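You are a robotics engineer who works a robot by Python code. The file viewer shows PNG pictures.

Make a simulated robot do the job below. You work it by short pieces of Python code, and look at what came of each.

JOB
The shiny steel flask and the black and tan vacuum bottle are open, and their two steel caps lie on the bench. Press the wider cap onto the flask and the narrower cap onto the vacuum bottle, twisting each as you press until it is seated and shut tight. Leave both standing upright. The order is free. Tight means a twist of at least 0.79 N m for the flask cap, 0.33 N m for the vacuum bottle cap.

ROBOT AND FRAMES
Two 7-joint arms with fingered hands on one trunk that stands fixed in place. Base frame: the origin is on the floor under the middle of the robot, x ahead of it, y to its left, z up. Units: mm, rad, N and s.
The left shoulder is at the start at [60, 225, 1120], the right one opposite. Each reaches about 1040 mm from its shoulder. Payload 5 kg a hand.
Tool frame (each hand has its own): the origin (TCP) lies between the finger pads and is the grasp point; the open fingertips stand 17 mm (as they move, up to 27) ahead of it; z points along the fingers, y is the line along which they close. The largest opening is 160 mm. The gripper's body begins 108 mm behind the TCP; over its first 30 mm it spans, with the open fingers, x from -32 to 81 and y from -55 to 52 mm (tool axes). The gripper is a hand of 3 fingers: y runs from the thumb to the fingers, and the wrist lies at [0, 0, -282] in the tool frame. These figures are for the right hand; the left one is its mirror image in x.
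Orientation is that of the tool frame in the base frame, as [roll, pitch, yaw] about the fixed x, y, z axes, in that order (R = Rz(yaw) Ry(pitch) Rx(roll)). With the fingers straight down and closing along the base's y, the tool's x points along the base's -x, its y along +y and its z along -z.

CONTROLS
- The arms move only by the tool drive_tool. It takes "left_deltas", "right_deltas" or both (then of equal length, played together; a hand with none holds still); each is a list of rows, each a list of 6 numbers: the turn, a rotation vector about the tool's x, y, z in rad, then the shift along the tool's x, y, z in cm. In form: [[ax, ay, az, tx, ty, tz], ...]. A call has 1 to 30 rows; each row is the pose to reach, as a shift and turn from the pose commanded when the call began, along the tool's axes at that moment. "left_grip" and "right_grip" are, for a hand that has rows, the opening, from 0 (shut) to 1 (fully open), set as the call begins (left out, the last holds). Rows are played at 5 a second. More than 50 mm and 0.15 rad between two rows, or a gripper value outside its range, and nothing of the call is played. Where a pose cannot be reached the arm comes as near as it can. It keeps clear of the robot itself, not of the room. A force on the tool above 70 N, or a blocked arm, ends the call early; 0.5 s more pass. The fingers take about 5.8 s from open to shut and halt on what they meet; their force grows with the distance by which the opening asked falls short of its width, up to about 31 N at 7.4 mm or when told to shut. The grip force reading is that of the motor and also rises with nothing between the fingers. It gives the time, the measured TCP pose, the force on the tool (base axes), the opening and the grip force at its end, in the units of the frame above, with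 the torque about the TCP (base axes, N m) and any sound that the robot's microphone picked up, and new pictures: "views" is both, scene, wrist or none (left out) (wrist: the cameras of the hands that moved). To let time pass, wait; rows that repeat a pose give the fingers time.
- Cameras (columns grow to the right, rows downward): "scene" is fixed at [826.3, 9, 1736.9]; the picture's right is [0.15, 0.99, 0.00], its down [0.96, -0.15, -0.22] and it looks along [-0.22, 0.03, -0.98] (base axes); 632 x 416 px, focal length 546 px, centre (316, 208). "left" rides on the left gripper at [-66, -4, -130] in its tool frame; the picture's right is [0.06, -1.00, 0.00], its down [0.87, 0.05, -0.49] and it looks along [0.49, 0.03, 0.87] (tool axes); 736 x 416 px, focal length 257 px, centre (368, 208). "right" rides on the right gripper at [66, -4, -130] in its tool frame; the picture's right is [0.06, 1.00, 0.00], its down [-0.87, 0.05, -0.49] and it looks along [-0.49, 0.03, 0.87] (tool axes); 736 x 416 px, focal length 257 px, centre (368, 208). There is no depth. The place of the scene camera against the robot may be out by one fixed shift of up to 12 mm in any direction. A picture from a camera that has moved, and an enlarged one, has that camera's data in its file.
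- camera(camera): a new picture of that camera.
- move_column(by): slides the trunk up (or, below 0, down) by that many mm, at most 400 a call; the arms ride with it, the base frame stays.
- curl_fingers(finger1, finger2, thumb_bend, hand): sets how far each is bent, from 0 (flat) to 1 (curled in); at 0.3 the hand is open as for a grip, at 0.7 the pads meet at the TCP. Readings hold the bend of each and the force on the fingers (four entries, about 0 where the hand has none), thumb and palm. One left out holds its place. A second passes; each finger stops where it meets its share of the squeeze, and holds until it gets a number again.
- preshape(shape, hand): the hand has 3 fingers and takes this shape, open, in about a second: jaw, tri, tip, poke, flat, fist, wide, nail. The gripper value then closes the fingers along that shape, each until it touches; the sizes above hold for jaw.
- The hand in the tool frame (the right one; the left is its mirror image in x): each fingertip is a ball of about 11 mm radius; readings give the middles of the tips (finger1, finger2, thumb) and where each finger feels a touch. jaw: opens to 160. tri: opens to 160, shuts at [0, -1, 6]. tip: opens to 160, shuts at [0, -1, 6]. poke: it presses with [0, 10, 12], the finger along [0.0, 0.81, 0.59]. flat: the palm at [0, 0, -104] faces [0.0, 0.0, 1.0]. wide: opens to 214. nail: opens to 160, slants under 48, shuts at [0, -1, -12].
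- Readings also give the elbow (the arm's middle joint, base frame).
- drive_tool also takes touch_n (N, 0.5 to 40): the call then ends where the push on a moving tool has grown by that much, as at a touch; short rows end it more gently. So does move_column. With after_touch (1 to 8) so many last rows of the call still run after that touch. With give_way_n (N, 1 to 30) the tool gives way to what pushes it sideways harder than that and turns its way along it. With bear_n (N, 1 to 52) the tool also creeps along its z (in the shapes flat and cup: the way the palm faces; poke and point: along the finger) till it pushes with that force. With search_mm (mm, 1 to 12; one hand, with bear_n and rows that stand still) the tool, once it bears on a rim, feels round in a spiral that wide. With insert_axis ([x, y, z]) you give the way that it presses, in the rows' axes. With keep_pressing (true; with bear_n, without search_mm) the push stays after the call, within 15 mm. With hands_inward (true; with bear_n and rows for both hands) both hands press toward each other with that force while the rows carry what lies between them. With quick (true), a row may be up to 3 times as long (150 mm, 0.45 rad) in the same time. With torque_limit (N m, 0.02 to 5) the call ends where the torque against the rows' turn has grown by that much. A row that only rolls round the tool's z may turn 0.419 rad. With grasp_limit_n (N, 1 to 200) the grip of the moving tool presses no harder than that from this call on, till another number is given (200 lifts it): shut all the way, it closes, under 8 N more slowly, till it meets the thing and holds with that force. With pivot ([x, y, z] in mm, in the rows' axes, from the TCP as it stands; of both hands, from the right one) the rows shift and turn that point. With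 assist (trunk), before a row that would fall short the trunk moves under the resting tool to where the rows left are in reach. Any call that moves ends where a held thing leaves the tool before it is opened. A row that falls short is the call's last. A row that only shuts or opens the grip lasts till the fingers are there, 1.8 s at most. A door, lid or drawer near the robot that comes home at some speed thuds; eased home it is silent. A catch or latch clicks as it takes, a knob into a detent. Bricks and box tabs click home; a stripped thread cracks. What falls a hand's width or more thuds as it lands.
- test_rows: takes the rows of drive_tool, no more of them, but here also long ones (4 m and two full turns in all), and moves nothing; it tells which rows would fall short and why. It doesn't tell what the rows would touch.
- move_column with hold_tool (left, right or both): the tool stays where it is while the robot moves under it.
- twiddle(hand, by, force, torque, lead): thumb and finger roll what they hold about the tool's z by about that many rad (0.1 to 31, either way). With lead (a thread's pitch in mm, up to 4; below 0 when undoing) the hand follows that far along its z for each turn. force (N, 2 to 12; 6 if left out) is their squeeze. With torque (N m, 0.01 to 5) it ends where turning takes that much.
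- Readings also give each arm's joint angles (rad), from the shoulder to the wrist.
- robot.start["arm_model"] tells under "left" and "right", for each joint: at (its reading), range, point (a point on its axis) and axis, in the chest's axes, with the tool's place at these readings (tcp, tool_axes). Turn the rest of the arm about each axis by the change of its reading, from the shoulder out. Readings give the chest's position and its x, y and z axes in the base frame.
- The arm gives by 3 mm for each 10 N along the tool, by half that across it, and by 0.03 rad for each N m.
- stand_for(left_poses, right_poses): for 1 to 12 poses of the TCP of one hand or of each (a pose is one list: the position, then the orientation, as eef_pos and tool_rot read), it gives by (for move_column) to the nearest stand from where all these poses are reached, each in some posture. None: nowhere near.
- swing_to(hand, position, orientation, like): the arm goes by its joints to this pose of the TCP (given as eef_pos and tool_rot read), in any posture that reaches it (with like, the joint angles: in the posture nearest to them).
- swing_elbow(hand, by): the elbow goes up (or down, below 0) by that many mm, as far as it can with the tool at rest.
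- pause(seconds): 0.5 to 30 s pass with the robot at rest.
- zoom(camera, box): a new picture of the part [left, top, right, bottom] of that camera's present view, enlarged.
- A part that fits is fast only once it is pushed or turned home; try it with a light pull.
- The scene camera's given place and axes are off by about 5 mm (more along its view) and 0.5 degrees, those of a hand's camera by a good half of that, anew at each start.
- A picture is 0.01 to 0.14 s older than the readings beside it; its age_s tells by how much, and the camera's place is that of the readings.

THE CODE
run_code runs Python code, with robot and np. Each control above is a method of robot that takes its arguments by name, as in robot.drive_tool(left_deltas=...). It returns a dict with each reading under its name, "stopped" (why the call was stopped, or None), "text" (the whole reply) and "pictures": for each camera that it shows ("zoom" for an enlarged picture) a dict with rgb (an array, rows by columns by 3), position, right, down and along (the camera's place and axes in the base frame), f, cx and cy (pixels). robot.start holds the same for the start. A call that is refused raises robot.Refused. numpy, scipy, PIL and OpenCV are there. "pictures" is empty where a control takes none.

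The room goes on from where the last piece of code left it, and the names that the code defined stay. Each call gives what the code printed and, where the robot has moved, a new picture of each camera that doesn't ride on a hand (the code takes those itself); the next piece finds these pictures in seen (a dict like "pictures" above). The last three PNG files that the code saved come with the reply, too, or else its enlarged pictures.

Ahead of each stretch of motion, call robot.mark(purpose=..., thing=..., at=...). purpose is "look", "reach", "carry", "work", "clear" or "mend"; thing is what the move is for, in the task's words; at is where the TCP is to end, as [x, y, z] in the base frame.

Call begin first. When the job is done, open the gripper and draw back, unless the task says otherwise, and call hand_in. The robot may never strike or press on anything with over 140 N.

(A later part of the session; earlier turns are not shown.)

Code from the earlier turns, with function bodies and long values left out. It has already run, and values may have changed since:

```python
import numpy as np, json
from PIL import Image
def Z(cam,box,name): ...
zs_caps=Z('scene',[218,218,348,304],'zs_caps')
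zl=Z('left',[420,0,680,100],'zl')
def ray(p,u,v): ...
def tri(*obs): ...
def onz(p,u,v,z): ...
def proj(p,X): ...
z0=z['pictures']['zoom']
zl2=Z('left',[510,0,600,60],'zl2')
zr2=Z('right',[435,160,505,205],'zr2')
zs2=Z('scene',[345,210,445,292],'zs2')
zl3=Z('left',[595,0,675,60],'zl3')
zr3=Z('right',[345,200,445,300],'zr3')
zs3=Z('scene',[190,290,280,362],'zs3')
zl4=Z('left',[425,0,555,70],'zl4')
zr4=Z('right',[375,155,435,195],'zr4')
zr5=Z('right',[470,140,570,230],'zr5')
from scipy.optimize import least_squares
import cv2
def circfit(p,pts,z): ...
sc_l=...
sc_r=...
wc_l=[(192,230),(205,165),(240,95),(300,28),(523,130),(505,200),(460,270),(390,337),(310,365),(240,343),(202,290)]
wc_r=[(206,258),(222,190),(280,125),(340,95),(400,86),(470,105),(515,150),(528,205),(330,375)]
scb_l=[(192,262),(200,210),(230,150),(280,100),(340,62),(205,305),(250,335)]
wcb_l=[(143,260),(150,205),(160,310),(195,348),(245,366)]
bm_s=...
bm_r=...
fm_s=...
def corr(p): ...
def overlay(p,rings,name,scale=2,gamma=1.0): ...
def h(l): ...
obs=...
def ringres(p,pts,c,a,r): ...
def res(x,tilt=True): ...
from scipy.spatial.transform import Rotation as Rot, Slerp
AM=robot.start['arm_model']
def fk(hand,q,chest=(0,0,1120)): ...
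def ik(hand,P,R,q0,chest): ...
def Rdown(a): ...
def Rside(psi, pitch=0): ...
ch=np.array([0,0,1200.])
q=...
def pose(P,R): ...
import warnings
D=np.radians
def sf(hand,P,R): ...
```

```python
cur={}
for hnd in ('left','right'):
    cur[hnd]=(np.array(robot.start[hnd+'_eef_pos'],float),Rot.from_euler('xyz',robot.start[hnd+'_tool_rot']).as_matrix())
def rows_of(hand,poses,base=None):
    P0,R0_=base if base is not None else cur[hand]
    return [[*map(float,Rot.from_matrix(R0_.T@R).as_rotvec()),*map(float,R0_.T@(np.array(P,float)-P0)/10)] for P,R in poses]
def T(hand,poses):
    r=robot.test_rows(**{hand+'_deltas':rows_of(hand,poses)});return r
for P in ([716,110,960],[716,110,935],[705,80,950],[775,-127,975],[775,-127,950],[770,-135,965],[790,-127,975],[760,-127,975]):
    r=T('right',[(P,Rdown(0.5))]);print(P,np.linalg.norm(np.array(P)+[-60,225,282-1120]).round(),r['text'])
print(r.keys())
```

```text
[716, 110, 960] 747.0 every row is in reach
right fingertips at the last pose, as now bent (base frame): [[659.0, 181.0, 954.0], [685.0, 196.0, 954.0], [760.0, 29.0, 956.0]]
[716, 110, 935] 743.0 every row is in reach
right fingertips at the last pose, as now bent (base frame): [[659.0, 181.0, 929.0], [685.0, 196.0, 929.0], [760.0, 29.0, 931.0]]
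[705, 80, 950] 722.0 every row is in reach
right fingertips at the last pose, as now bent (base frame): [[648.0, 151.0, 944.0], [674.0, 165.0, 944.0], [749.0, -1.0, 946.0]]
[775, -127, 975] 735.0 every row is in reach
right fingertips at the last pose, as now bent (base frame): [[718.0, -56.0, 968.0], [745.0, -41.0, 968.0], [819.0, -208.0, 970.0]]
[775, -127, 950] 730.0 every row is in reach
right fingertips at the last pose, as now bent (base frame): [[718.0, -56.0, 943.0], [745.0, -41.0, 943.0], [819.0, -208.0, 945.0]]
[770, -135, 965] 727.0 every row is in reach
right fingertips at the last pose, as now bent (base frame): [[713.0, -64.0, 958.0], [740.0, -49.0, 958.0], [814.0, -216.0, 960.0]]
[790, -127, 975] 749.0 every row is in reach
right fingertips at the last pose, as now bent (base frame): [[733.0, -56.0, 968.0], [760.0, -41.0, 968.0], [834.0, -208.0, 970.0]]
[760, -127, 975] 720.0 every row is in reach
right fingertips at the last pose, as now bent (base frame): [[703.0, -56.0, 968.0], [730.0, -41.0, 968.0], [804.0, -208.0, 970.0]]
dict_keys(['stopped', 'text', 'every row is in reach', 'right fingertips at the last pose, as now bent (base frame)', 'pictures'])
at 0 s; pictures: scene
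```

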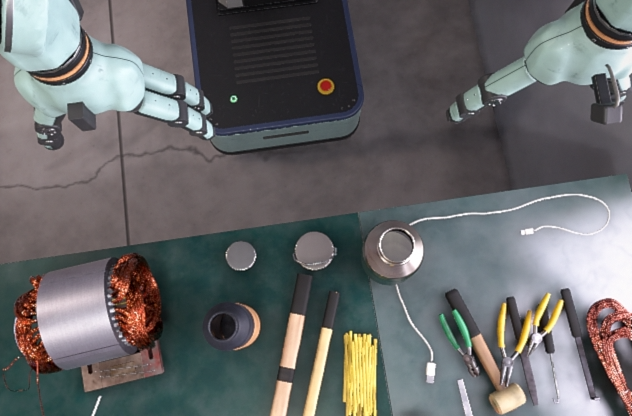

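```python
c2=corr(zs2);c0_=corr(z0)
pts=[onz(c0_,u,v,767)[:2] for u,v in [(607,400),(598,362),(565,320),(540,280),(528,245),(521,215)]]
pts+=[onz(zl4,u,v,767)[:2] for u,v in [(104,240),(75,272),(40,297),(0,319)]]
pts+=[onz(c2,u,v,767)[:2] for u,v in [(390,76),(440,52),(500,41),(560,38),(630,28)]]
print(np.round(pts))
def interp(A,B,s):
    P=(1-s)*np.array(A[0],float)+s*np.array(B[0],float)
    rv=Rot.from_matrix(B[1]@A[1].T).as_rotvec()
    return P,Rot.from_rotvec(rv*s).as_matrix()@A[1]
for a in (95,100,105,110):
    B=([700,10,900],Rdown(D(a)))
    print(a,T('right',[interp(cur['right'],B,s) for s in np.linspace(.1,1,10)]+[([708.4,22.1,794],Rdown(D(a)))])['text'])
for P in ([716,110,985],[720,115,960],[716,110,1000]):
    r=T('right',[(P,Rdown(0.5))]);print(P,np.linalg.norm(np.array(P)+[-60,225,282-1120]).round(),r['text'])
for psi in (-15,-30,-45):
  for pt in (0,10):
    R=Rside(D(psi),D(pt));G=np.array([739,147,848.])
    B=(G-130*R[:,2],R)
    R2=Rside(D(-28),D(pt));G2=np.array([818,-127,875.])
    print(psi,pt,T('left',[interp(cur['left'],B,s) for s in np.linspace(.1,1,10)]+[(G,R),([716,110,846],R),([716,110,846]-110*R[:,2],R),([600,-10,875],R2),(G2,R2),([775,-127,875],R2)])['text'])
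```

```text
[[920. 190.]
 [895. 189.]
 [864. 172.]
 [834. 160.]
 [810. 157.]
 [788. 156.]
 [699. 178.]
 [692. 185.]
 [687. 194.]
 [682. 205.]
 [686. 200.]
 [680. 219.]
 [679. 241.]
 [681. 262.]
 [682. 288.]]
95 every row is in reach
right fingertips at the last pose, as now bent (base frame): [[620.0, -1.0, 788.0], [617.0, 29.0, 788.0], [800.0, 30.0, 790.0]]
100 every row is in reach
right fingertips at the last pose, as now bent (base frame): [[622.0, -9.0, 788.0], [617.0, 21.0, 788.0], [799.0, 38.0, 790.0]]
105 right hand would fall short: row 10 (row 10: joint 7 at its end (1 is at the shoulder); short by 3.0 mm and 0.017 rad; another posture of the arm reaches the last pose; with assist the robot looks for a place from which the rows are in reach)
right fingertips at the last pose, as now bent (base frame): [[625.0, -16.0, 788.0], [617.0, 13.0, 788.0], [797.0, 46.0, 790.0]]
110 right hand would fall short: row 10, 11 (row 10: joint 7 at its end (1 is at the shoulder); short by 16.0 mm and 0.105 rad; another posture of the arm reaches the last pose; with assist the robot looks for a place from which the rows are in reach)
right fingertips at the last pose, as now bent (base frame): [[629.0, -23.0, 788.0], [618.0, 5.0, 788.0], [794.0, 53.0, 790.0]]
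[716, 110, 985] 751.0 every row is in reach
right fingertips at the last pose, as now bent (base frame): [[659.0, 181.0, 979.0], [685.0, 195.0, 979.0], [760.0, 29.0, 981.0]]
[720, 115, 960] 752.0 every row is in reach
right fingertips at the last pose, as now bent (base frame): [[663.0, 186.0, 954.0], [689.0, 201.0, 954.0], [764.0, 34.0, 956.0]]
[716, 110, 1000] 754.0 every row is in reach
right fingertips at the last pose, as now bent (base frame): [[659.0, 181.0, 994.0], [685.0, 195.0, 994.0], [760.0, 29.0, 996.0]]
-15 0 every row is in reach
left fingertips at the last pose, as now bent (base frame): [[822.0, -49.0, 891.0], [822.0, -49.0, 861.0], [735.0, -210.0, 876.0]]
-15 10 every row is in reach
left fingertips at the last pose, as now bent (base frame): [[824.0, -51.0, 890.0], [820.0, -48.0, 861.0], [735.0, -210.0, 876.0]]
-30 0 every row is in reach
left fingertips at the last pose, as now bent (base frame): [[822.0, -49.0, 891.0], [822.0, -49.0, 861.0], [735.0, -210.0, 876.0]]
-30 10 every row is in reach
left fingertips at the last pose, as now bent (base frame): [[824.0, -51.0, 890.0], [820.0, -48.0, 861.0], [735.0, -210.0, 876.0]]
-45 0 every row is in reach
left fingertips at the last pose, as now bent (base frame): [[822.0, -49.0, 891.0], [822.0, -49.0, 861.0], [735.0, -210.0, 876.0]]
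-45 10 every row is in reach
left fingertips at the last pose, as now bent (base frame): [[824.0, -51.0, 890.0], [820.0, -48.0, 861.0], [735.0, -210.0, 876.0]]
at 0 s; pictures: scene
```

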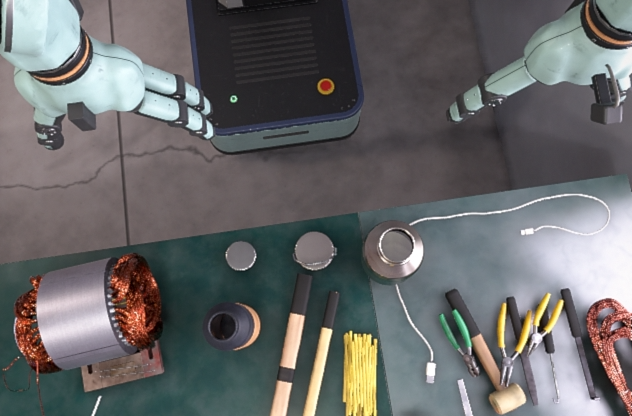

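```python
def meas(r,hand): return np.array(r[hand+'_eef_pos'],float),Rot.from_euler('xyz',r[hand+'_tool_rot']).as_matrix()
def ease(n,a=0.3):
    t=np.linspace(0,1,2001);v=np.minimum(1,np.minimum(t,1-t)/a);s=np.cumsum(v);s=(s-s[0])/(s[-1]-s[0])
    return np.interp(np.arange(1,n+1)/n,t,s)
def bez(ctrl,s):
    c=[np.array(p,float) for p in ctrl]
    while len(c)>1: c=[(1-s)*a+s*b for a,b in zip(c[:-1],c[1:])]
    return c[0]
def path(hand,B,n,via=(),a=0.3,A=None):
    A=cur[hand] if A is None else A
    return [(bez([A[0],*via,B[0]],s),interp(A,B,s)[1]) for s in ease(n,a)]
def steps(hand,ps):
    q=[cur[hand]]+list(ps)
    return round(max(np.linalg.norm(np.array(b[0])-a[0]) for a,b in zip(q[:-1],q[1:])),1),round(max(Rot.from_matrix(b[1]@a[1].T).magnitude() for a,b in zip(q[:-1],q[1:])),3)
def show(r,hands=('left','right')):
    print('t',r.get('time_s'),'stopped',r['stopped'],'chest',r.get('chest position'))
    for k,v in r.items():
        if k in('text','pictures','stopped','time_s','chest position','chest axes','trunk travel left (down, up)'):continue
        if (k.startswith('left_') and 'left' not in hands) or (k.startswith('right_') and 'right' not in hands):continue
        if k.endswith('_shape') or k.endswith('_bend'):continue
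        print(' ',k,v)
def drive(left=None,right=None,**kw):
    a={}
    if left is not None:a['left_deltas']=rows_of('left',left)
    if right is not None:a['right_deltas']=rows_of('right',right)
    r=robot.drive_tool(**a,**kw)
    for hnd,ps in(('left',left),('right',right)):
        if ps is not None:
            cur[hnd]=(np.array(ps[-1][0],float),ps[-1][1]) if not r['stopped'] else meas(r,hnd)
            m=meas(r,hnd);print(hnd,'err',(m[0]-ps[-1][0]).round(1),Rot.from_matrix(m[1]@ps[-1][1].T).as_rotvec().round(3))
    return r
Rt=Rot.from_rotvec([0.052,-0.008,0]).as_matrix()
RLf=Rside(D(-30));RLt=Rt@RLf
Gf=np.array([738.6,147,846.])
pl=path('left',(Gf-130*RLt[:,2],RLt),17,via=[[590,250,900]],a=.25)
pr=path('right',([708.4,22.1,850],Rdown(D(101))),17,via=[[690,0,1010]],a=.25)
print(steps('left',pl),steps('right',pr))
t=robot.test_rows(left_deltas=rows_of('left',pl),right_deltas=rows_of('right',pr));print(t['text'])
if 'every row is in reach' in t['text']:
    robot.mark(purpose='reach',thing='wider cap',at=[708.4,22.1,793])
    r=drive(left=pl,right=pr,left_grip=0.82,right_grip=0.52,views='wrist');show(r)
    L1=r['pictures']['left'];R1=r['pictures']['right']
    Image.fromarray(L1['rgb']).save('l1.png');Image.fromarray(R1['rgb']).save('r1.png')
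```

```text
(np.float64(30.0), 0.128) (np.float64(34.0), 0.138)
every row is in reach
left fingertips at the last pose, as now bent (base frame): [[676.0, 287.0, 869.0], [676.0, 289.0, 839.0], [584.0, 130.0, 845.0]]
right fingertips at the last pose, as now bent (base frame): [[623.0, -10.0, 844.0], [617.0, 19.0, 844.0], [798.0, 39.0, 846.0]]
left err [-1.2 -0.   1.3] [ 0.    -0.001  0.003]
right err [-1.   0.1  0.6] [ 0.007  0.003 -0.002]
t 4.1 stopped None chest [0.1, -1.0, 1120.3]
  left_eef_pos [624.8, 211.9, 849.8]
  left_tool_rot [1.931, 1.518, 1.41]
  left_wrist_force [-0.2, 0.6, -0.2]
  left_ft_torque [0.03, -0.04, -0.01]
  left_finger_gap 130.6
  left_grip_force 0.2
  left_finger forces [0.0, 0.1, 0.1, 0.0, 0.0, 0.1]
  left_fingertips [[-14.8, 75.1, 6.8], [15.0, 75.1, 7.6], [0.5, -76.8, 4.9]]
  left_joint angles [0.668, 1.098, 0.094, 2.131, -0.611, -1.606, 1.574]
  left_elbow [354.8, 493.2, 1180.1]
  right_eef_pos [707.4, 22.2, 850.6]
  right_tool_rot [3.14, 0.007, -1.381]
  right_wrist_force [-0.2, 0.3, 0.3]
  right_ft_torque [0.02, 0.0, 0.0]
  right_finger_gap 82.4
  right_grip_force 0.1
  right_finger forces [0.0, 0.1, 0.1, 0.0, 0.0, 0.0]
  right_fingertips [[15.0, 52.7, 5.6], [-14.8, 51.5, 6.7], [-0.2, -54.0, 5.3]]
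  right_joint angles [-0.192, 1.213, 0.333, 1.045, -1.093, 1.354, -3.0]
  right_elbow [439.3, -179.6, 1251.5]
  left joints allow a turn about the tool's z of [5.934, -4.887]
  right joints allow a turn about the tool's z of [6.283, 0.0]
at 4 s; pictures: scene, l1.png, r1.png
```

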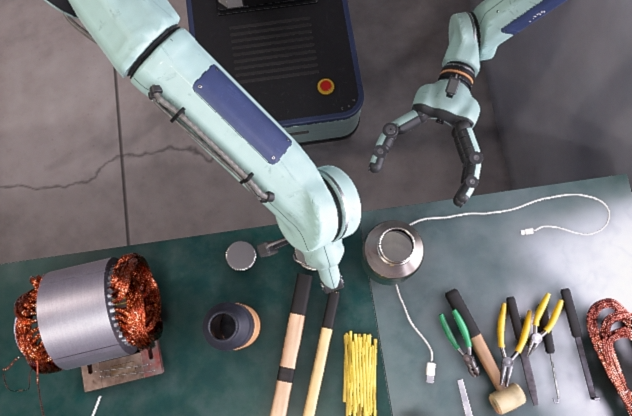

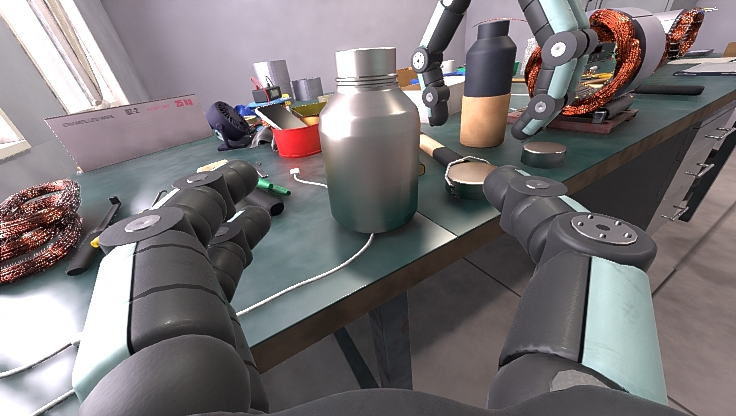

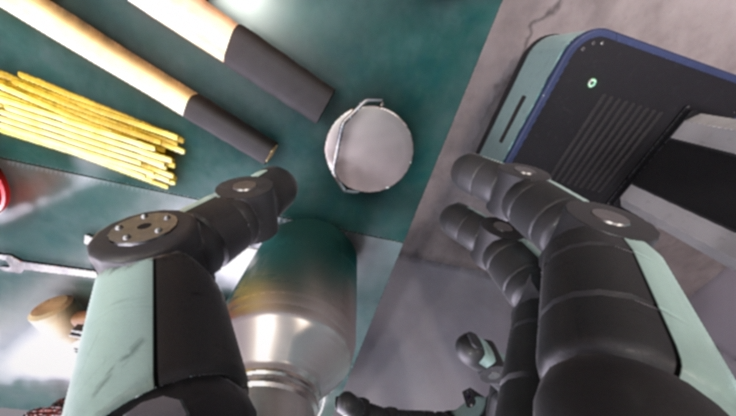

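```python
a1=Z('right',[290,85,450,205],'a1')
a2=Z('left',[300,35,440,245],'a2')
a3=Z('left',[410,85,590,205],'a3')
```

```text
a1 (416, 736, 3) 890.0 361.1 426.4
a2 (416, 736, 3) 508.6 364.0 342.7
a3 (416, 736, 3) 890.0 -89.6 426.4
at 4 s; pictures: a1.png, a2.png, a3.png
```

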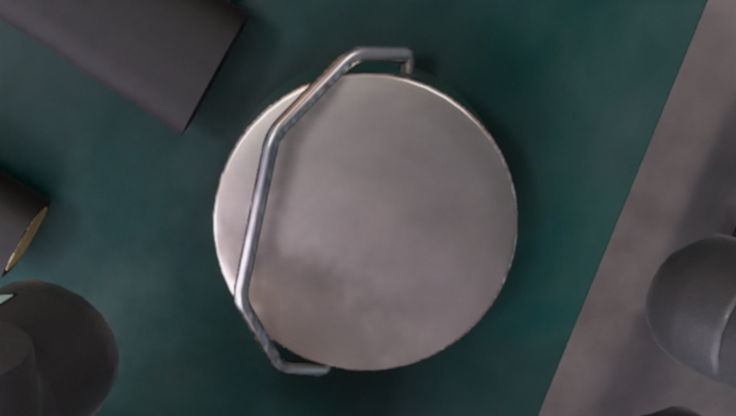

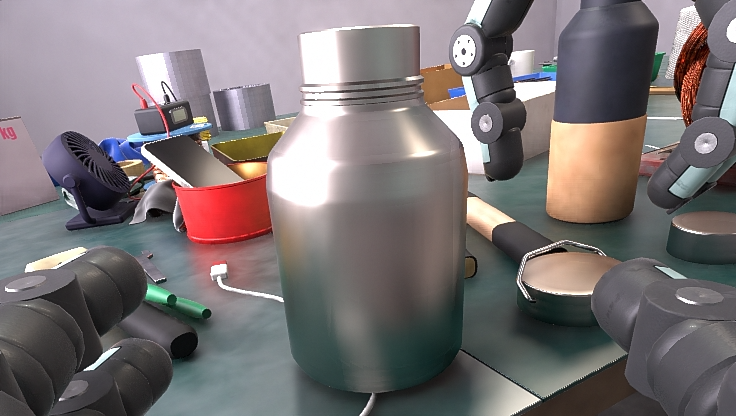

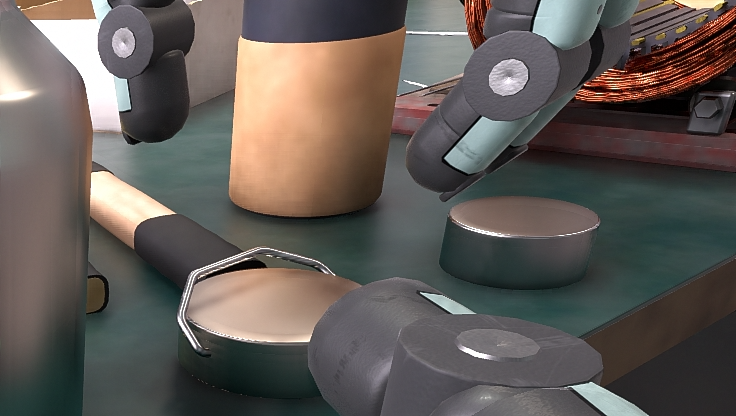

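```python
a4=Z('left',[310,40,430,108],'a4')
a5=Z('left',[310,170,440,243],'a5')
a6=Z('left',[430,10,550,155],'a6')
```

```text
a4 (416, 736, 3) 1570.6 355.8 1027.8
a5 (416, 736, 3) 1453.5 328.4 216.5
a6 (416, 736, 3) 736.6 18.0 568.1
at 4 s; pictures: a4.png, a5.png, a6.png
```

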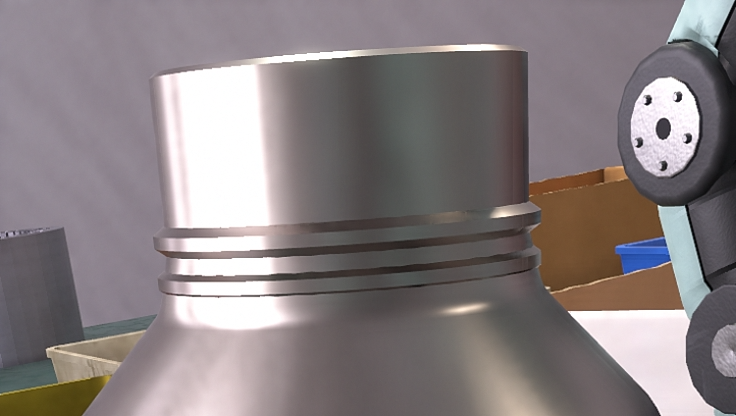

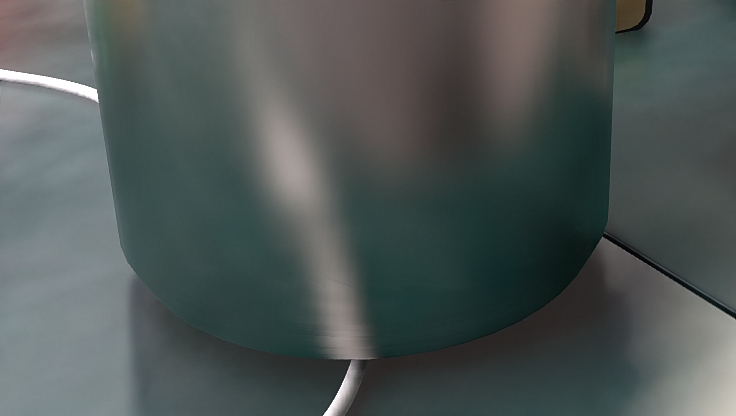

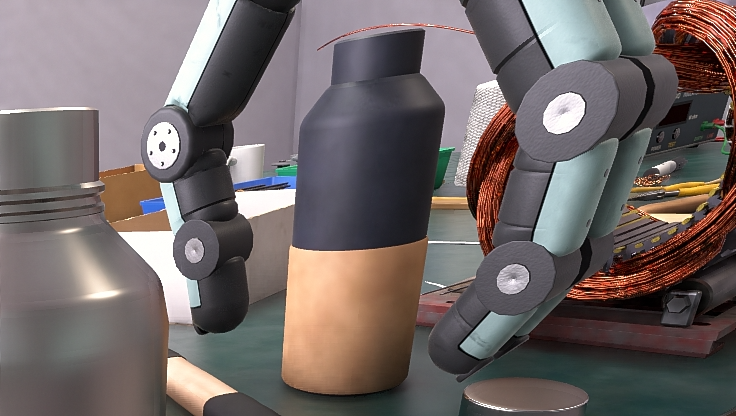

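```python
wc1=[(213,220),(228,155),(262,113),(300,88),(370,72),(430,86),(480,122),(510,170),(518,220),(503,285),(460,340),(410,365),(365,371),(222,272)]
for z_ in (783,785,787): print(z_,circfit(a1,wc1,z_))
wcl=[(187,312),(200,290),(230,275),(280,268),(330,274),(205,331),(250,342),(300,343)]
for z_ in (783,785,787): print(z_,circfit(a3,wcl,z_))
scl=[(447,214),(470,201),(520,196),(570,202),(600,221),(580,233),(530,237),(475,231)]
for z_ in (783,785,787): print('small',z_,circfit(a3,scl,z_))
for z_ in (763,765,767): print('small bottom',z_,circfit(a3,[(440,263),(460,280),(515,290),(560,286),(585,272)],z_),'bottle base',circfit(a3,[(230,197),(250,211),(300,218),(350,213),(378,198)],z_))
def section(p,l,r_,C):
    # silhouette pair -> centre and radius, at the range of C
    o,d1=ray(p,*l);_,d2=ray(p,*r_);out=[]
    for d in(d1,d2):
        t=((np.array(C)-o[:2])@d[:2])/(d[:2]@d[:2]);out.append(o+t*d)
    return ((out[0]+out[1])/2).round(1),round(np.linalg.norm(out[0]-out[1])/2,1),round((out[0][2]-out[1][2])/np.linalg.norm(out[0]-out[1]),3)
C=[738.5,145]
print('rim',section(a4,(150,79),(527,52),C))
print('neck low',section(a4,(163,228),(529,202),C))
print('ring',section(a4,(154,238),(541,211),C))
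print('body top',section(a2,(267,172),(466,158),C))
print('body low',section(a5,(122,250),(608,222),[739,150]))
C=[818.5,-127.3]
print('b rim',section(a6,(334,43),(425,30),C));print('b neck low',section(a6,(331,84),(421,72),C));print('b top',section(a6,(301,124),(445,108),C));print('b low',section(a6,(282,376),(408,372),C))
```

```text
783 (array([708.8,  18. ,  34.5]), 0.24)
785 (array([709. ,  17.4,  34.2]), 0.23)
787 (array([709.2,  16.8,  33.8]), 0.23)
783 (array([703.4,  22.8,  32.8]), 2.08)
785 (array([700.6,  26.4,  32.3]), 2.05)
787 (array([697.7,  30.1,  31.8]), 2.02)
small 783 (array([ 697.7, -107.1,   25.7]), 1.13)
small 785 (array([ 694.9, -101.5,   25.3]), 1.11)
small 787 (array([692.1, -96. ,  24.9]), 1.1)
small bottom 763 (array([ 696. , -103.5,   25. ]), 0.79) bottle base (array([ 817. , -127.7,   35.7]), 0.36)
small bottom 765 (array([693.6, -98.7,  24.7]), 0.78) bottle base (array([ 813.1, -122.6,   35.2]), 0.35)
small bottom 767 (array([691.2, -93.9,  24.4]), 0.77) bottle base (array([ 809.2, -117.5,   34.8]), 0.35)
rim (array([733.8, 142.3, 923.2]), np.float64(26.4), np.float64(0.052))
neck low (array([734.3, 143.2, 904.7]), np.float64(26.7), np.float64(0.049))
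ring (array([734. , 143.3, 903.4]), np.float64(28.3), np.float64(0.05))
body top (array([729.8, 147.6, 868.8]), np.float64(47.3), np.float64(0.047))
body low (array([730. , 153.3, 767.8]), np.float64(48.7), np.float64(0.065))
b rim (array([ 817.5, -126.9,  940.4]), np.float64(21.2), np.float64(0.01))
b neck low (array([ 817.1, -127.3,  922.4]), np.float64(21.4), np.float64(0.001))
b top (array([ 816.2, -126. ,  905.3]), np.float64(35.0), np.float64(0.006))
b low (array([ 815.6, -126.2,  765.6]), np.float64(36.4), np.float64(-0.039))
at 4 s; pictures: none, as the robot has not moved
```

```python
def adj(p,m):
    Rc=np.c_[p['right'],p['down'],p['along']]
    U,_,Vt=np.linalg.svd(Rc);Rc=U@Vt
    R=Rc@Rot.from_rotvec(m[3:6]).as_matrix()
    q=dict(p);q['position']=np.array(p['position'])+Rc@m[:3];q['right'],q['down'],q['along']=R.T;q['f']=p['f']*(1+m[6]);return q
TT=np.linspace(0,2*np.pi,241)
def ring3(c,a,r):
    a=np.array(a,float);a/=np.linalg.norm(a);u=np.cross([0,1,0],a);u/=np.linalg.norm(u);v=np.cross(a,u)
    return np.array(c)+r*(np.outer(np.cos(TT),u)+np.outer(np.sin(TT),v))
def ringpix(p,pts,c,a,r):
    uv=proj(p,ring3(c,a,r));A=uv[:-1];E=uv[1:]-A;out=[]
    dist=(np.array(c)-p['position'])@p['along']
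    for q in pts:
        w=np.array(q)-A;t=np.clip((w*E).sum(1)/(E*E).sum(1),0,1);d=np.linalg.norm(w-E*t[:,None],axis=1);i=d.argmin()
        out.append(d[i]*np.sign(E[i,0]*w[i,1]-E[i,1]*w[i,0])*dist/p['f'])
    return out
def cylres(p,pts,c,a,r):
    out=[]
    for q in pts:
        o,d=ray(p,*q);n=np.cross(d,a);n/=np.linalg.norm(n);out.append(abs((np.array(c)-o)@n)-r)
    return out
P0=dict(mL=np.zeros(7),mR=np.zeros(7),mS=np.zeros(7),wc=[708,21,784,33.5],sc=[699,-107,784,25.6],zb=[764.],bo=[818,-127,943,21.2,36.5],
        fl=[738,142,926,26.5,0,-.05,49,159],seam=[647,111],bA=[731,4.5,796],bB=[732,39,795],bC=[721,-12,786],bD=[720,57,788])
P0={k:np.array(v,float) for k,v in P0.items()}
up=np.array([0,0,1.])
def geo(P,name):
    if name=='wc':return P['wc'][:3],up,P['wc'][3]
    if name=='sc':return P['sc'][:3],up,P['sc'][3]
    if name=='wcb':return np.r_[P['wc'][:2],P['zb']],up,P['wc'][3]
    if name=='scb':return np.r_[P['sc'][:2],P['zb']],up,P['sc'][3]
    if name=='bm':return P['bo'][:3],up,P['bo'][3]
    if name=='bb':return np.r_[P['bo'][:2],P['zb']+1],up,P['bo'][4]
    f=P['fl'];a=np.array([f[4],f[5],1]);a/=np.linalg.norm(a)
    if name=='fm':return f[:3],a,f[3]
    if name=='fb':return f[:3]-a*f[7],a,f[6]
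OB=[('r','mL',zl3,sc_l,'sc'),('r','mR',zr4,sc_r,'sc'),('r','mL',zl2,wc_l,'wc'),('r','mR',zr2,wc_r,'wc'),('r','mL',zl3,scb_l,'scb'),('r','mL',zl2,wcb_l,'wcb'),
('r','mR',a1,wc1,'wc'),('r','mL',a3,wcl,'wc'),('r','mL',a3,scl,'sc'),('r','mL',a3,[(440,263),(460,280),(515,290),(560,286),(585,272)],'scb'),
('r','mS',zs_caps,[(41,182),(112,111),(184,180),(112,252),(62,132),(163,231)],'sc'),('r','mS',zs_caps,[(376,158),(468,66),(561,157),(468,249),(403,93),(533,92)],'wc'),
('r','mS',zs3,bm_s,'bm'),('r','mR',zr3,bm_r,'bm'),('r','mL',a6,[(350,36),(380,31),(410,28)],'bm'),('c','mL',a6,[(333,50),(331,82),(425,36),(421,70)],'bm'),
('r','mL',a3,[(250,211),(300,218),(350,213)],'bb'),('c','mL',a3,[(230,190),(238,45),(382,185),(406,32)],'bb'),('r','mR',zr3,[(271,92),(282,64),(305,46),(340,38),(375,46),(400,68)],'bb'),
('r','mS',zs2,fm_s,'fm'),('r','mL',zl4,obs[2][1],'fm'),('r','mL',a4,[(200,66),(270,56),(340,50),(420,45),(490,44)],'fm'),('c','mL',a4,[(151,90),(163,225),(527,60),(529,198)],'fm'),
('r','mS',zs2,obs[3][1],'fb'),('r','mL',zl4,obs[0][1],'fb'),('r','mL',a5,[(170,311),(240,346),(320,359),(420,354),(500,332),(570,285)],'fb'),('c','mL',a5,[(84,5),(120,235),(616,5),(608,210)],'fb'),
('p','mL',zl,(173,214),'seam'),('p','mR',zr5,(370,70),'seam'),('p','mS',zs2,(131,13),'seam'),('p','mL',a2,(542,400),'seam'),
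('p','mL',zl2,(512,28),'bA'),('p','mR',zr2,(273,351),'bA'),('p','mS',zs_caps,(425,226),'bA'),('p','mR',a1,(272,136),'bA'),('p','mL',a3,(258,251),'bA'),
('p','mL',zl2,(335,39),'bB'),('p','mR',zr2,(430,359),'bB'),('p','mS',zs_caps,(526,212),'bB'),('p','mR',a1,(241,297),'bB'),('p','mL',a3,(196,274),'bB'),
('p','mL',zl2,(547,94),'bC'),('p','mR',zr2,(193,281),'bC'),('p','mR',a1,(357,54),'bC'),
('p','mL',zl2,(208,126),'bD'),('p','mR',zr2,(520,297),'bD'),('p','mR',a1,(281,367),'bD'),('p','mL',a3,(182,317),'bD')]
def solve(P0,OB,fs=0.003,verbose=True):
    keys=list(P0);ix=np.cumsum([0]+[len(P0[k]) for k in keys])
    un=lambda x:{k:x[ix[i]:ix[i+1]] for i,k in enumerate(keys)}
    def parts(P):
        out=[]
        for kind,m,p,pts,name in OB:
            q=adj(p,P[m])
            if kind=='r':out.append(np.array(ringpix(q,pts,*geo(P,name))))
            elif kind=='c':out.append(np.array(cylres(q,pts,*geo(P,name))))
            else:
                X=P[name] if len(P[name])==3 else np.r_[P[name],P['zb']]
                out.append((proj(q,X)-pts)*((X-q['position'])@q['along'])/q['f'])
        return out
    def f(x):
        P=un(x);sh=np.array([2.5]*3+[.005]*3+[fs]);ss=np.array([9]*3+[.009]*3+[fs])
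        return np.r_[np.concatenate(parts(P))/0.6,P['mL']/sh,P['mR']/sh,P['mS']/ss]
    x0=np.concatenate([P0[k] for k in keys])
    s=least_squares(f,x0,x_scale='jac',loss='soft_l1',max_nfev=40)
    P=un(s.x);sd=un(np.sqrt(np.diag(np.linalg.pinv(s.jac.T@s.jac))))
    np.set_printoptions(suppress=True,linewidth=160)
    for k in keys:print(k,P[k].round(3),'+-',sd[k].round(3))
    if verbose:
        for o,e in zip(OB,parts(P)):print(o[0],o[1],o[4],e.round(1))
    return P
P=solve(P0,OB,fs=0.01)
```

```text
mL [ 0.169 -1.418  0.647 -0.002  0.001  0.001  0.004] +- [1.158 0.887 1.762 0.003 0.002 0.002 0.006]
mR [-0.286  0.86   7.979  0.004  0.003 -0.004  0.007] +- [0.884 0.953 1.854 0.002 0.003 0.002 0.006]
mS [-8.653  6.866 -2.126 -0.013  0.003 -0.013  0.005] +- [2.737 2.893 6.699 0.003 0.003 0.002 0.008]
wc [708.115  20.333 781.566  33.307] +- [0.544 0.646 0.483 0.155]
sc [ 698.679 -107.765  782.555   25.477] +- [0.476 0.687 0.441 0.132]
zb [761.895] +- [0.503]
bo [ 817.274 -127.061  940.459   20.877   36.105] +- [0.757 0.837 0.635 0.181 0.338]
fl [736.075 140.654 925.383  26.382  -0.009  -0.051  49.033 157.87 ] +- [0.593 0.881 0.732 0.189 0.003 0.003 0.237 0.931]
seam [647.839 109.83 ] +- [0.64  0.846]
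bA [731.916   2.875 790.954] +- [0.656 0.817 0.94 ]
bB [731.664  37.319 791.2  ] +- [0.643 0.761 0.671]
bC [720.342 -14.462 783.194] +- [0.761 0.749 0.946]
bD [719.377  55.553 783.961] +- [0.647 0.766 0.672]
r mL sc [-0.2  0.4  0.1 -0.1 -0.2 -0.2  0.2  0.3 -0.3 -0.2  0.1 -0.1]
r mR sc [ 0.  -0.1  0.2 -0.1 -0.3 -0.3 -0.2 -0.1 -0.1 -0.1 -0.3 -0.5]
r mL wc [ 0.2 -0.  -0.2 -0.1  0.   0.  -0.7  0.   0.4 -0.1 -0.1]
r mR wc [-0.1  0.2 -0.  -0.2 -0.2 -0.3 -0.   0.1  0. ]
r mL scb [ 0.1  0.   0.1 -0.6  0.2 -0.   0.5]
r mL wcb [ 0.7 -0.3  0.  -0.3  0.1]
r mR wc [ 0.2  0.4  0.  -0.1  0.1  0.   0.   0.2 -0.1 -0.2  0.2  0.1  0.   0.1]
r mL wc [-1.3 -2.6 -1.   0.1  0.1  0.5 -0.  -0.6]
r mL sc [ 0.7 -0.3  0.1  0.3 -0.1 -0.2 -0.3  0.3]
r mL scb [-0.1  0.8  0.6 -0.1 -0.3]
r mS sc [0.5 0.  0.1 0.1 0.5 0.3]
r mS wc [ 0.1  0.1  0.3 -0.1  0.1  0.2]
r mS bm [-0.3  0.2 -0.2 -0.8 -0.7 -0.5 -0.   0.2 -0.1 -0.7 -0.9 -0.6]
r mR bm [ 0.2  1.2  0.9  0.3 -0.  -0.   0.4  0.6  0.7  0.2 -0.3 -0.8]
r mL bm [-0.4 -0.4  0.2]
c mL bm [ 0.9  0.6 -0.   0.3]
r mL bb [-0.5 -0.1 -0.3]
c mL bb [-0.4  0.6  0.4  0.5]
r mR bb [ 0.   0.4  0.1 -0.3 -0.6 -0.3]
r mS fm [-0.2 -0.3 -0.   0.1  0.5  0.2 -0.2 -0.6  0.1  0.2  0.4  0.2]
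r mL fm [ 0.2  0.4 -0.1 -0.2 -0.1 -0.1 -0.1 -0.2 -0.3]
r mL fm [-0.5  0.5  0.6  0.4 -0.6]
c mL fm [-0.4  0.   0.3  0.4]
r mS fb [-0.6  0.2  0.4 -0.  -0.2 -0.   0.1]
r mL fb [ 0.1  0.  -0.2 -0.1  0.1  0.1 -0.1 -0.1  0.2  0.5]
r mL fb [-1.   0.   0.3  0.4  0.1 -1.1]
c mL fb [-0.  -0.   0.  -0.1]
p mL seam [-0.4 -0.3]
p mR seam [-0.2  0. ]
p mS seam [ 0.  -0.5]
p mL seam [ 0.2 -0.3]
p mL bA [-0.9 -0.4]
p mR bA [-0.4 -0.1]
p mS bA [1.5 0.1]
p mR bA [ 0.2 -0.1]
p mL bA [ 1.4 -0.8]
p mL bB [-0.1  0.3]
p mR bB [0.3 0.1]
p mS bB [-0.4 -0. ]
p mR bB [-0.1 -0.4]
p mL bB [-0.4 -0.1]
p mL bC [0.2 0.5]
p mR bC [-0.2 -0.1]
p mR bC [-1.   0.2]
p mL bD [-0.   0.3]
p mR bD [-0.2  0.1]
p mR bD [-0.   0.1]
p mL bD [-0.1 -0.1]
at 4 s; pictures: none, as the robot has not moved
```

```python
def tips(r,hand):
    p,R=meas(r,hand);return p+np.array(r[hand+'_fingertips'])@R.T
print(tips(r,'right').round(1),proj(adj(a3,P['mL']),tips(r,'right')).round())
print('handle corner',tri((adj(a1,P['mR']),182,133),(adj(zr3,P['mR']),633,13)), 'handle2',tri((adj(a1,P['mR']),48,205),(adj(zr3,P['mR']),665,56)))
Rg=Rdown(D(102))
robot.mark(purpose='reach',thing='wider cap',at=[708.8,20.5,781])
r=drive(right=path('right',([709.3,20.4,789],Rg),4),views='wrist');show(r,['right'])
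b1=Z('left',[410,110,560,215],'b1');b2=Z('right',[250,90,490,290],'b2')
```

```text
[[658.5  -2.4 845. ]
 [654.   27.1 844.1]
 [760.4  32.6 845.2]] [[498. 125.]
 [447. 154.]
 [152. 107.]]
handle corner (array([751.5,  10.9, 775. ]), [0.0, 0.0]) handle2 (array([780.8,  38. , 764. ]), [0.1, 0.1])
right err [-0.3  0.2  0.9] [ 0.001 -0.003  0.   ]
t 5.3 stopped None chest [0.1, -1.1, 1120.3]
  right_eef_pos [709.0, 20.6, 789.9]
  right_tool_rot [-3.139, 0.0, -1.361]
  right_wrist_force [-0.6, -0.3, -0.1]
  right_ft_torque [0.0, -0.01, -0.02]
  right_finger_gap 82.4
  right_grip_force 0.1
  right_finger forces [0.1, 0.1, 0.0, 0.0, 0.0, 0.0]
  right_fingertips [[15.0, 52.7, 5.6], [-14.8, 51.5, 6.7], [-0.2, -54.0, 5.3]]
  right_joint angles [-0.169, 1.297, 0.318, 1.038, -1.1, 1.258, -2.972]
  right_elbow [449.7, -173.8, 1217.4]
  right joints allow a turn about the tool's z of [6.283, 0.0]
b1 (416, 736, 3) 1017.2 -95.5 388.3
b2 (416, 736, 3) 534.0 363.8 245.4
at 5 s; pictures: scene, b1.png, b2.png
```

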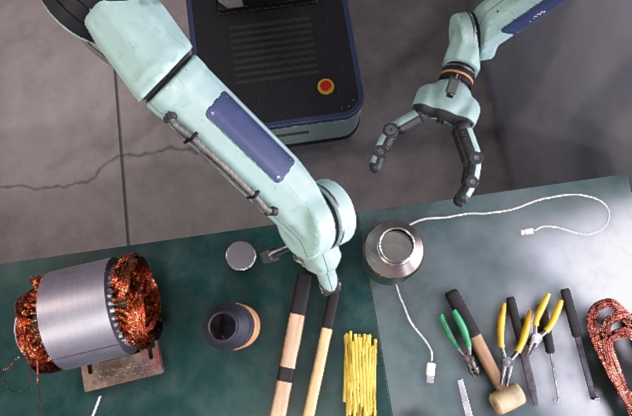

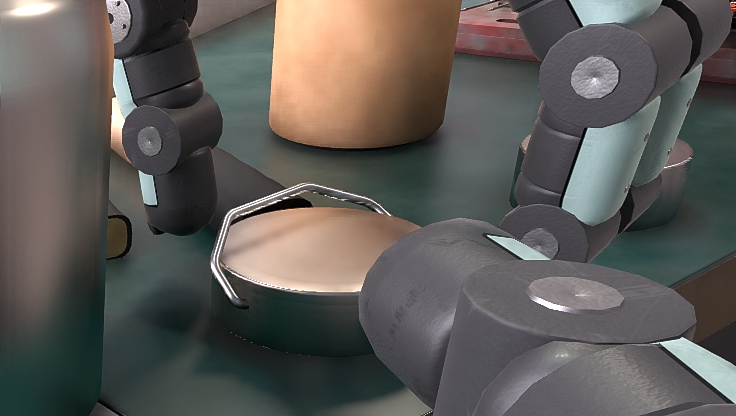

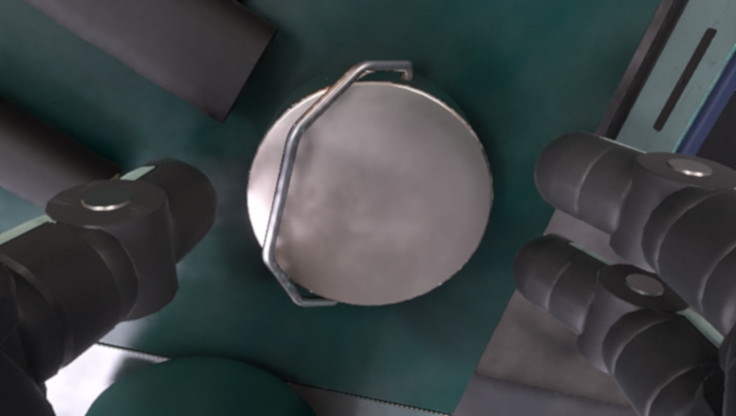

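```python
wc2=[(246,195),(258,148),(285,112),(320,91),(375,81),(425,94),(465,124),(488,162),(494,200),(480,248),(445,285),(405,302),(365,306),(254,235)]
OB+=[('r','mR',b2,wc2,'wc'),('p','mR',b2,(295,131),'bA'),('p','mR',b2,(268,257),'bB'),('p','mR',b2,(365,66),'bC'),('p','mR',b2,(299,302),'bD')]
OB[7]=('r','mL',b1,[(222,250),(235,226),(270,212),(320,207),(380,214),(232,272),(280,289),(340,293)],'wc')
OB+=[('r','mL',b1,[(230,332),(270,350),(320,356),(365,355)],'wcb')]
P=solve(P,OB,fs=0.01,verbose=False)
q=adj(b2,P['mR']);print(proj(q,tips(r,'right')).round(1),proj(b2,tips(r,'right')).round(1))
print(proj(adj(b1,P['mL']),tips(r,'right')).round(1))
def drawtips(p,T_,name):
    im=cv2.resize((255*(p['rgb']/255.)**.7).astype(np.uint8),None,fx=2,fy=2,interpolation=cv2.INTER_CUBIC)
    for X in T_:
        for u,v in proj(p,ring3(X,X-p['position'],11))[::5]*2: cv2.circle(im,(int(u),int(v)),1,(255,0,0),-1)
    Image.fromarray(im).save(name+'.png')
drawtips(q,tips(r,'right'),'t1');drawtips(adj(b1,P['mL']),tips(r,'right'),'t2')
r_b=r
```

```text
mL [ 0.721 -1.5    0.594 -0.002  0.001  0.001  0.005] +- [1.151 0.88  1.748 0.003 0.002 0.002 0.006]
mR [ 0.83  -0.236  9.661  0.003  0.001 -0.005  0.004] +- [0.813 0.812 1.352 0.002 0.003 0.002 0.005]
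mS [-8.468  7.285 -0.911 -0.012  0.003 -0.013  0.006] +- [2.754 2.861 6.635 0.003 0.003 0.002 0.008]
wc [707.837  20.19  781.682  33.216] +- [0.527 0.644 0.474 0.147]
sc [ 698.474 -107.803  782.565   25.434] +- [0.472 0.68  0.432 0.128]
zb [761.766] +- [0.483]
bo [ 816.927 -126.894  940.187   20.868   35.961] +- [0.732 0.819 0.627 0.18  0.348]
fl [735.839 140.244 925.226  26.325  -0.008  -0.052  48.984 157.684] +- [0.586 0.872 0.733 0.187 0.003 0.003 0.235 0.913]
seam [647.646 109.404] +- [0.631 0.827]
bA [731.557   2.532 790.967] +- [0.626 0.78  0.908]
bB [731.3    37.102 791.276] +- [0.636 0.738 0.649]
bC [719.877 -14.658 783.37 ] +- [0.697 0.734 0.908]
bD [719.206  55.143 783.739] +- [0.634 0.753 0.643]
[[577.  169.5]
 [544.1 266.2]
 [161.8 198.6]] [[565.3 171.6]
 [535.9 262. ]
 [178.6 200.6]]
[[525.8 261.5]
 [474.5 303. ]
 [174.3 204.3]]
at 5 s; pictures: t1.png, t2.png
```

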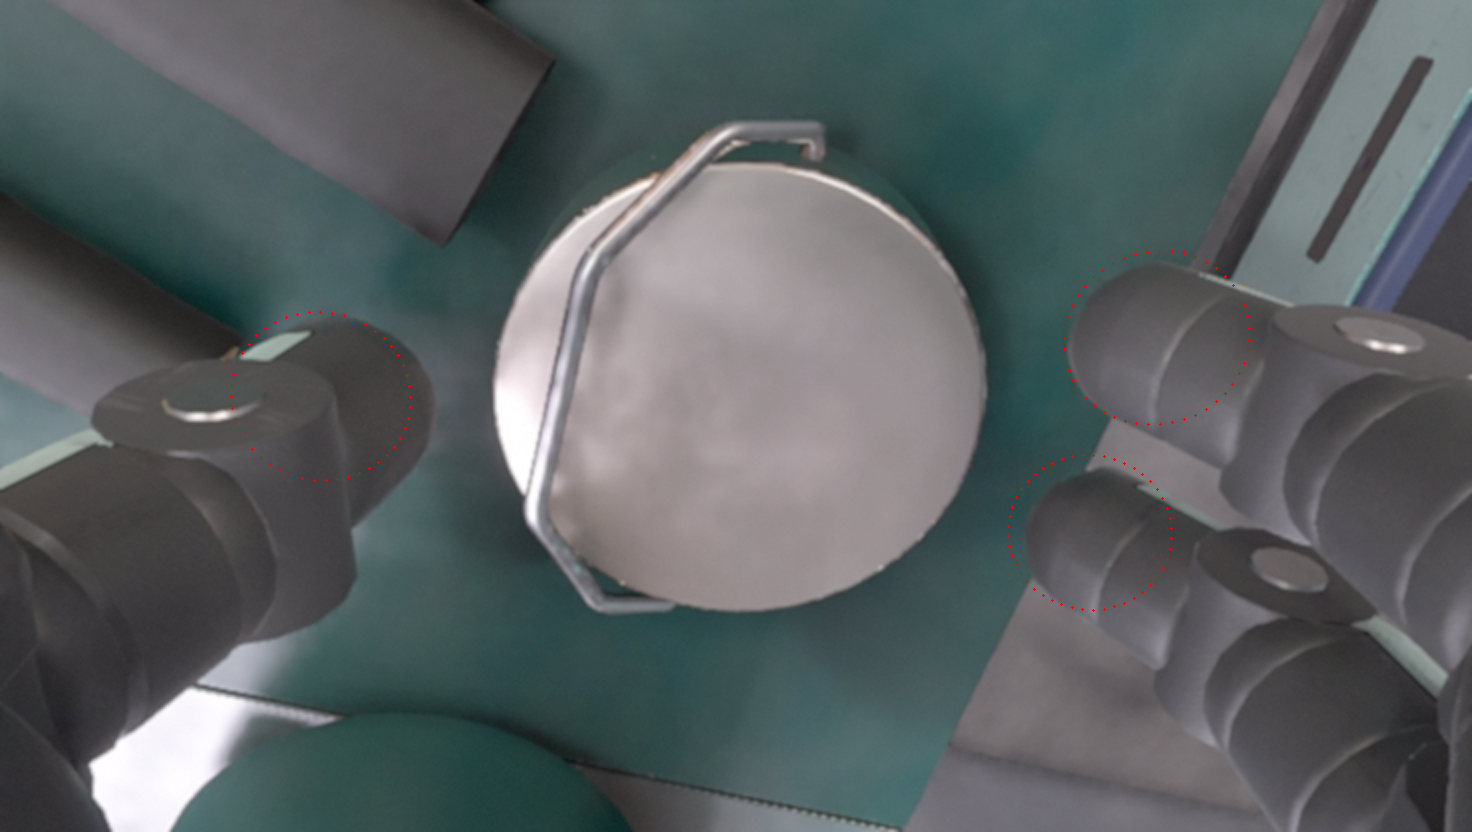

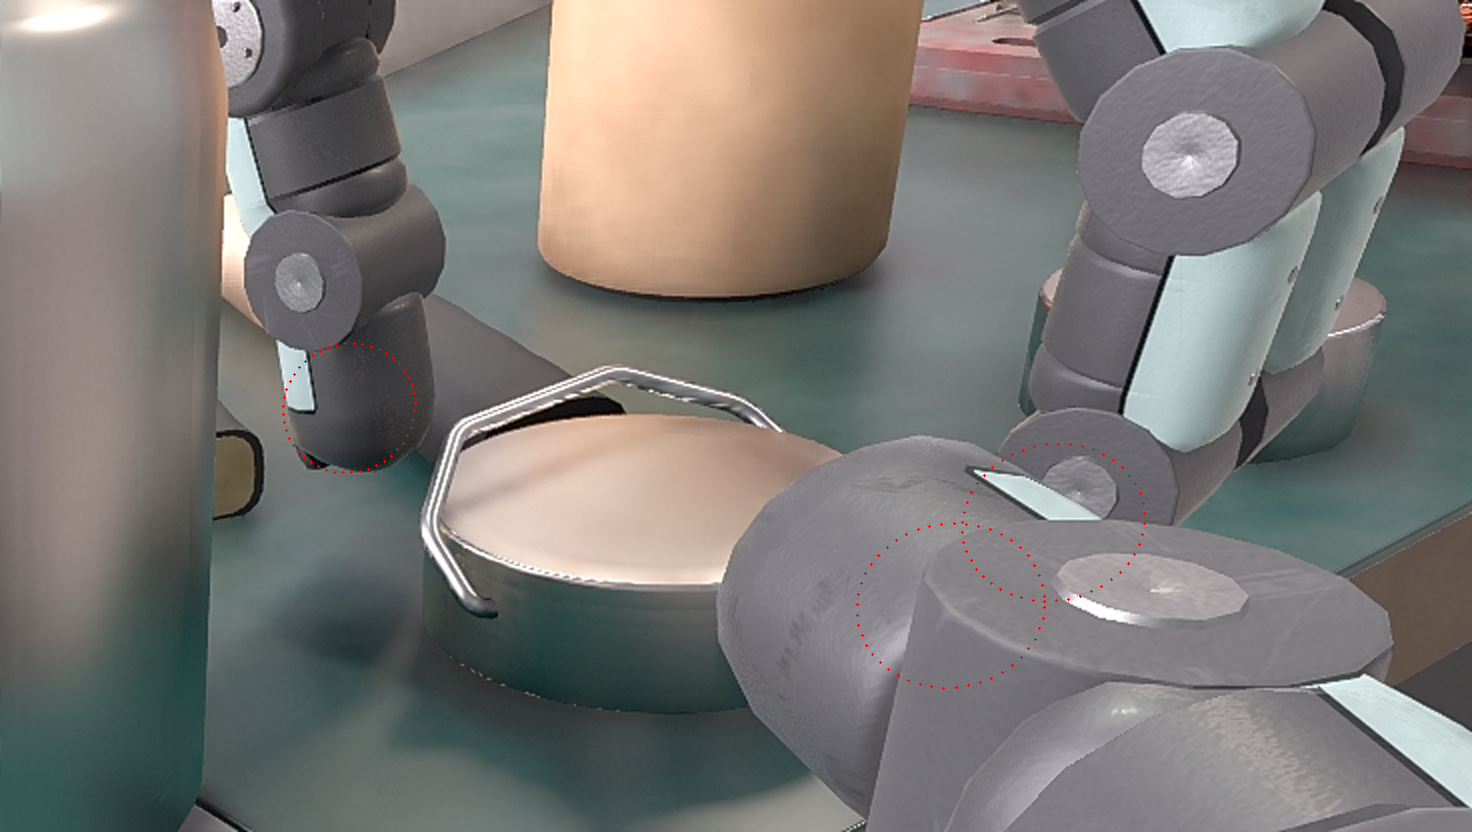

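```python
robot.mark(purpose='reach',thing='wider cap',at=[708.6,20.3,780])
r=drive(right=[([708.9,20.3,784],Rg),([708.8,20.2,779.8],Rg)],touch_n=3);show(r,['right'])
if not r['stopped']:
    r=drive(right=[cur['right']],right_grip=0.0,views='wrist');show(r,['right'])
    c1=Z('right',[250,90,490,290],'c1')
```

```text
right err [-0.8 -0.5  2. ] [ 0.002 -0.002  0.   ]
t 6.1 stopped None chest [0.2, -1.0, 1120.3]
  right_eef_pos [708.0, 19.7, 781.8]
  right_tool_rot [-3.139, 0.002, -1.361]
  right_wrist_force [0.1, -0.8, -0.1]
  right_ft_torque [-0.02, -0.01, 0.01]
  right_finger_gap 82.4
  right_grip_force 0.1
  right_finger forces [0.0, 0.0, 0.1, 0.0, 0.0, 0.0]
  right_fingertips [[15.0, 52.7, 5.6], [-14.8, 51.5, 6.7], [-0.2, -54.0, 5.3]]
  right_joint angles [-0.168, 1.311, 0.316, 1.033, -1.101, 1.248, -2.967]
  right_elbow [449.6, -175.6, 1208.8]
  right joints allow a turn about the tool's z of [6.283, 0.0]
right err [-0.7 -0.5  1.6] [ 0.002 -0.002  0.   ]
t 7.8 stopped None chest [0.2, -1.1, 1120.3]
  right_eef_pos [708.1, 19.7, 781.4]
  right_tool_rot [-3.139, 0.002, -1.361]
  right_wrist_force [-0.4, 0.0, 0.2]
  right_mean force [-0.17, -0.12, -0.05]
  right_ft_torque [0.01, 0.01, 0.0]
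  right_finger_gap 59.3
  right_grip_force 30.9
  right_finger forces [14.8, 14.4, 0.0, 0.0, 29.0, 0.0]
  right_fingertips [[14.9, 39.9, 5.5], [-15.1, 39.7, 5.7], [-0.6, -39.5, 3.2]]
  right_touch [[12.8, 33.0, 5.0], [-13.4, 32.1, 5.5], [1.2, -31.8, 3.9]]
  right_joint angles [-0.166, 1.311, 0.316, 1.033, -1.101, 1.246, -2.965]
  right_elbow [449.6, -175.6, 1208.8]
  right joints allow a turn about the tool's z of [6.283, 0.0]
c1 (416, 736, 3) 534.0 363.8 245.4
at 8 s; pictures: scene, c1.png
```

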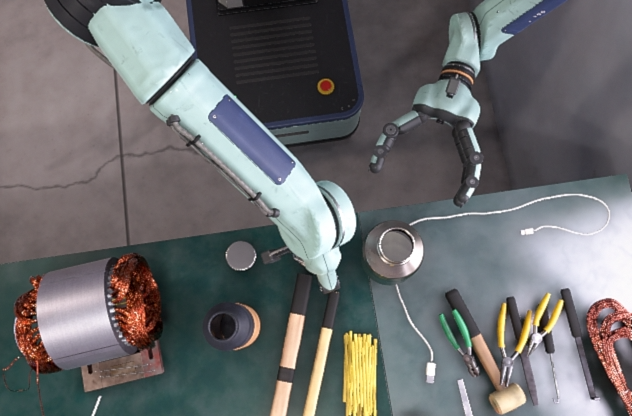

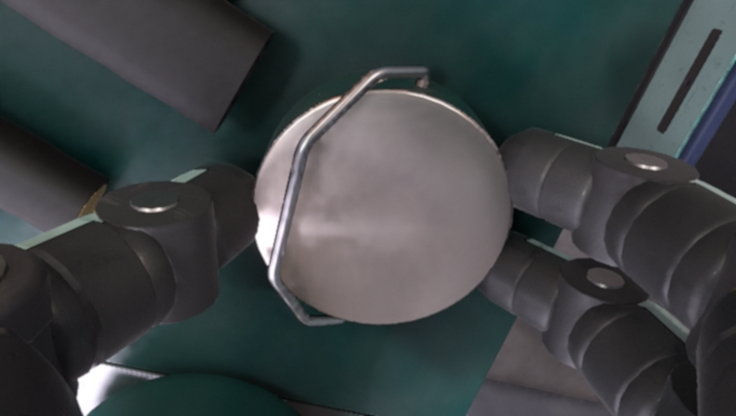

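```python
r_c=r
Gf=np.array([736.4,144.4,843.5])
pl=path('left',(Gf-1*RLt[:,2],RLt),7)
pr=path('right',([708,20,918],Rdown(D(94))),7,via=[[708.8,20.2,850]])
print(steps('left',pl),steps('right',pr))
robot.mark(purpose='reach',thing='steel flask (left hand), while the right lifts the wider cap',at=list(map(float,Gf)))
r=drive(left=pl,right=pr,views='wrist');show(r)
L2=r['pictures']['left'];R2=r['pictures']['right']
Image.fromarray(L2['rgb']).save('l2.png');Image.fromarray(R2['rgb']).save('r2.png')
```

```text
(np.float64(26.2), 0.0) (np.float64(28.3), 0.028)
left err [-2.3  0.2  1.2] [ 0.     0.    -0.001]
right err [-1.5  0.5  1. ] [-0.001  0.006  0.006]
t 9.7 stopped None chest [0.1, -1.2, 1120.0]
  left_eef_pos [733.2, 145.1, 844.7]
  left_tool_rot [1.945, 1.518, 1.42]
  left_wrist_force [0.5, 0.9, -0.3]
  left_ft_torque [0.0, 0.0, 0.03]
  left_finger_gap 130.6
  left_grip_force 0.0
  left_finger forces [0.0, 0.0, 0.1, 0.0, 0.1, 0.0]
  left_fingertips [[-14.8, 75.1, 6.8], [15.0, 75.1, 7.6], [0.5, -76.8, 4.9]]
  left_joint angles [0.482, 1.192, 0.171, 1.874, -0.496, -1.428, 1.585]
  left_elbow [405.4, 428.1, 1167.0]
  right_eef_pos [706.5, 20.5, 919.0]
  right_tool_rot [3.136, -0.001, -1.495]
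  right_wrist_force [0.1, 0.1, -0.4]
  right_ft_torque [-0.02, -0.01, 0.01]
  right_finger_gap 59.5
  right_grip_force 31.0
  right_finger forces [14.9, 14.5, 0.1, 0.1, 29.2, 0.0]
  right_fingertips [[14.9, 39.9, 5.5], [-15.1, 39.7, 5.7], [-0.6, -39.5, 3.2]]
  right_touch [[12.7, 32.5, 4.7], [-12.8, 32.8, 6.1], [0.9, -31.8, 3.9]]
  right_joint angles [-0.227, 1.126, 0.332, 1.026, -1.087, 1.482, -2.958]
  right_elbow [425.0, -181.4, 1285.4]
  left joints allow a turn about the tool's z of [6.283, -4.189]
  right joints allow a turn about the tool's z of [6.283, 0.0]
at 10 s; pictures: scene, l2.png, r2.png
```

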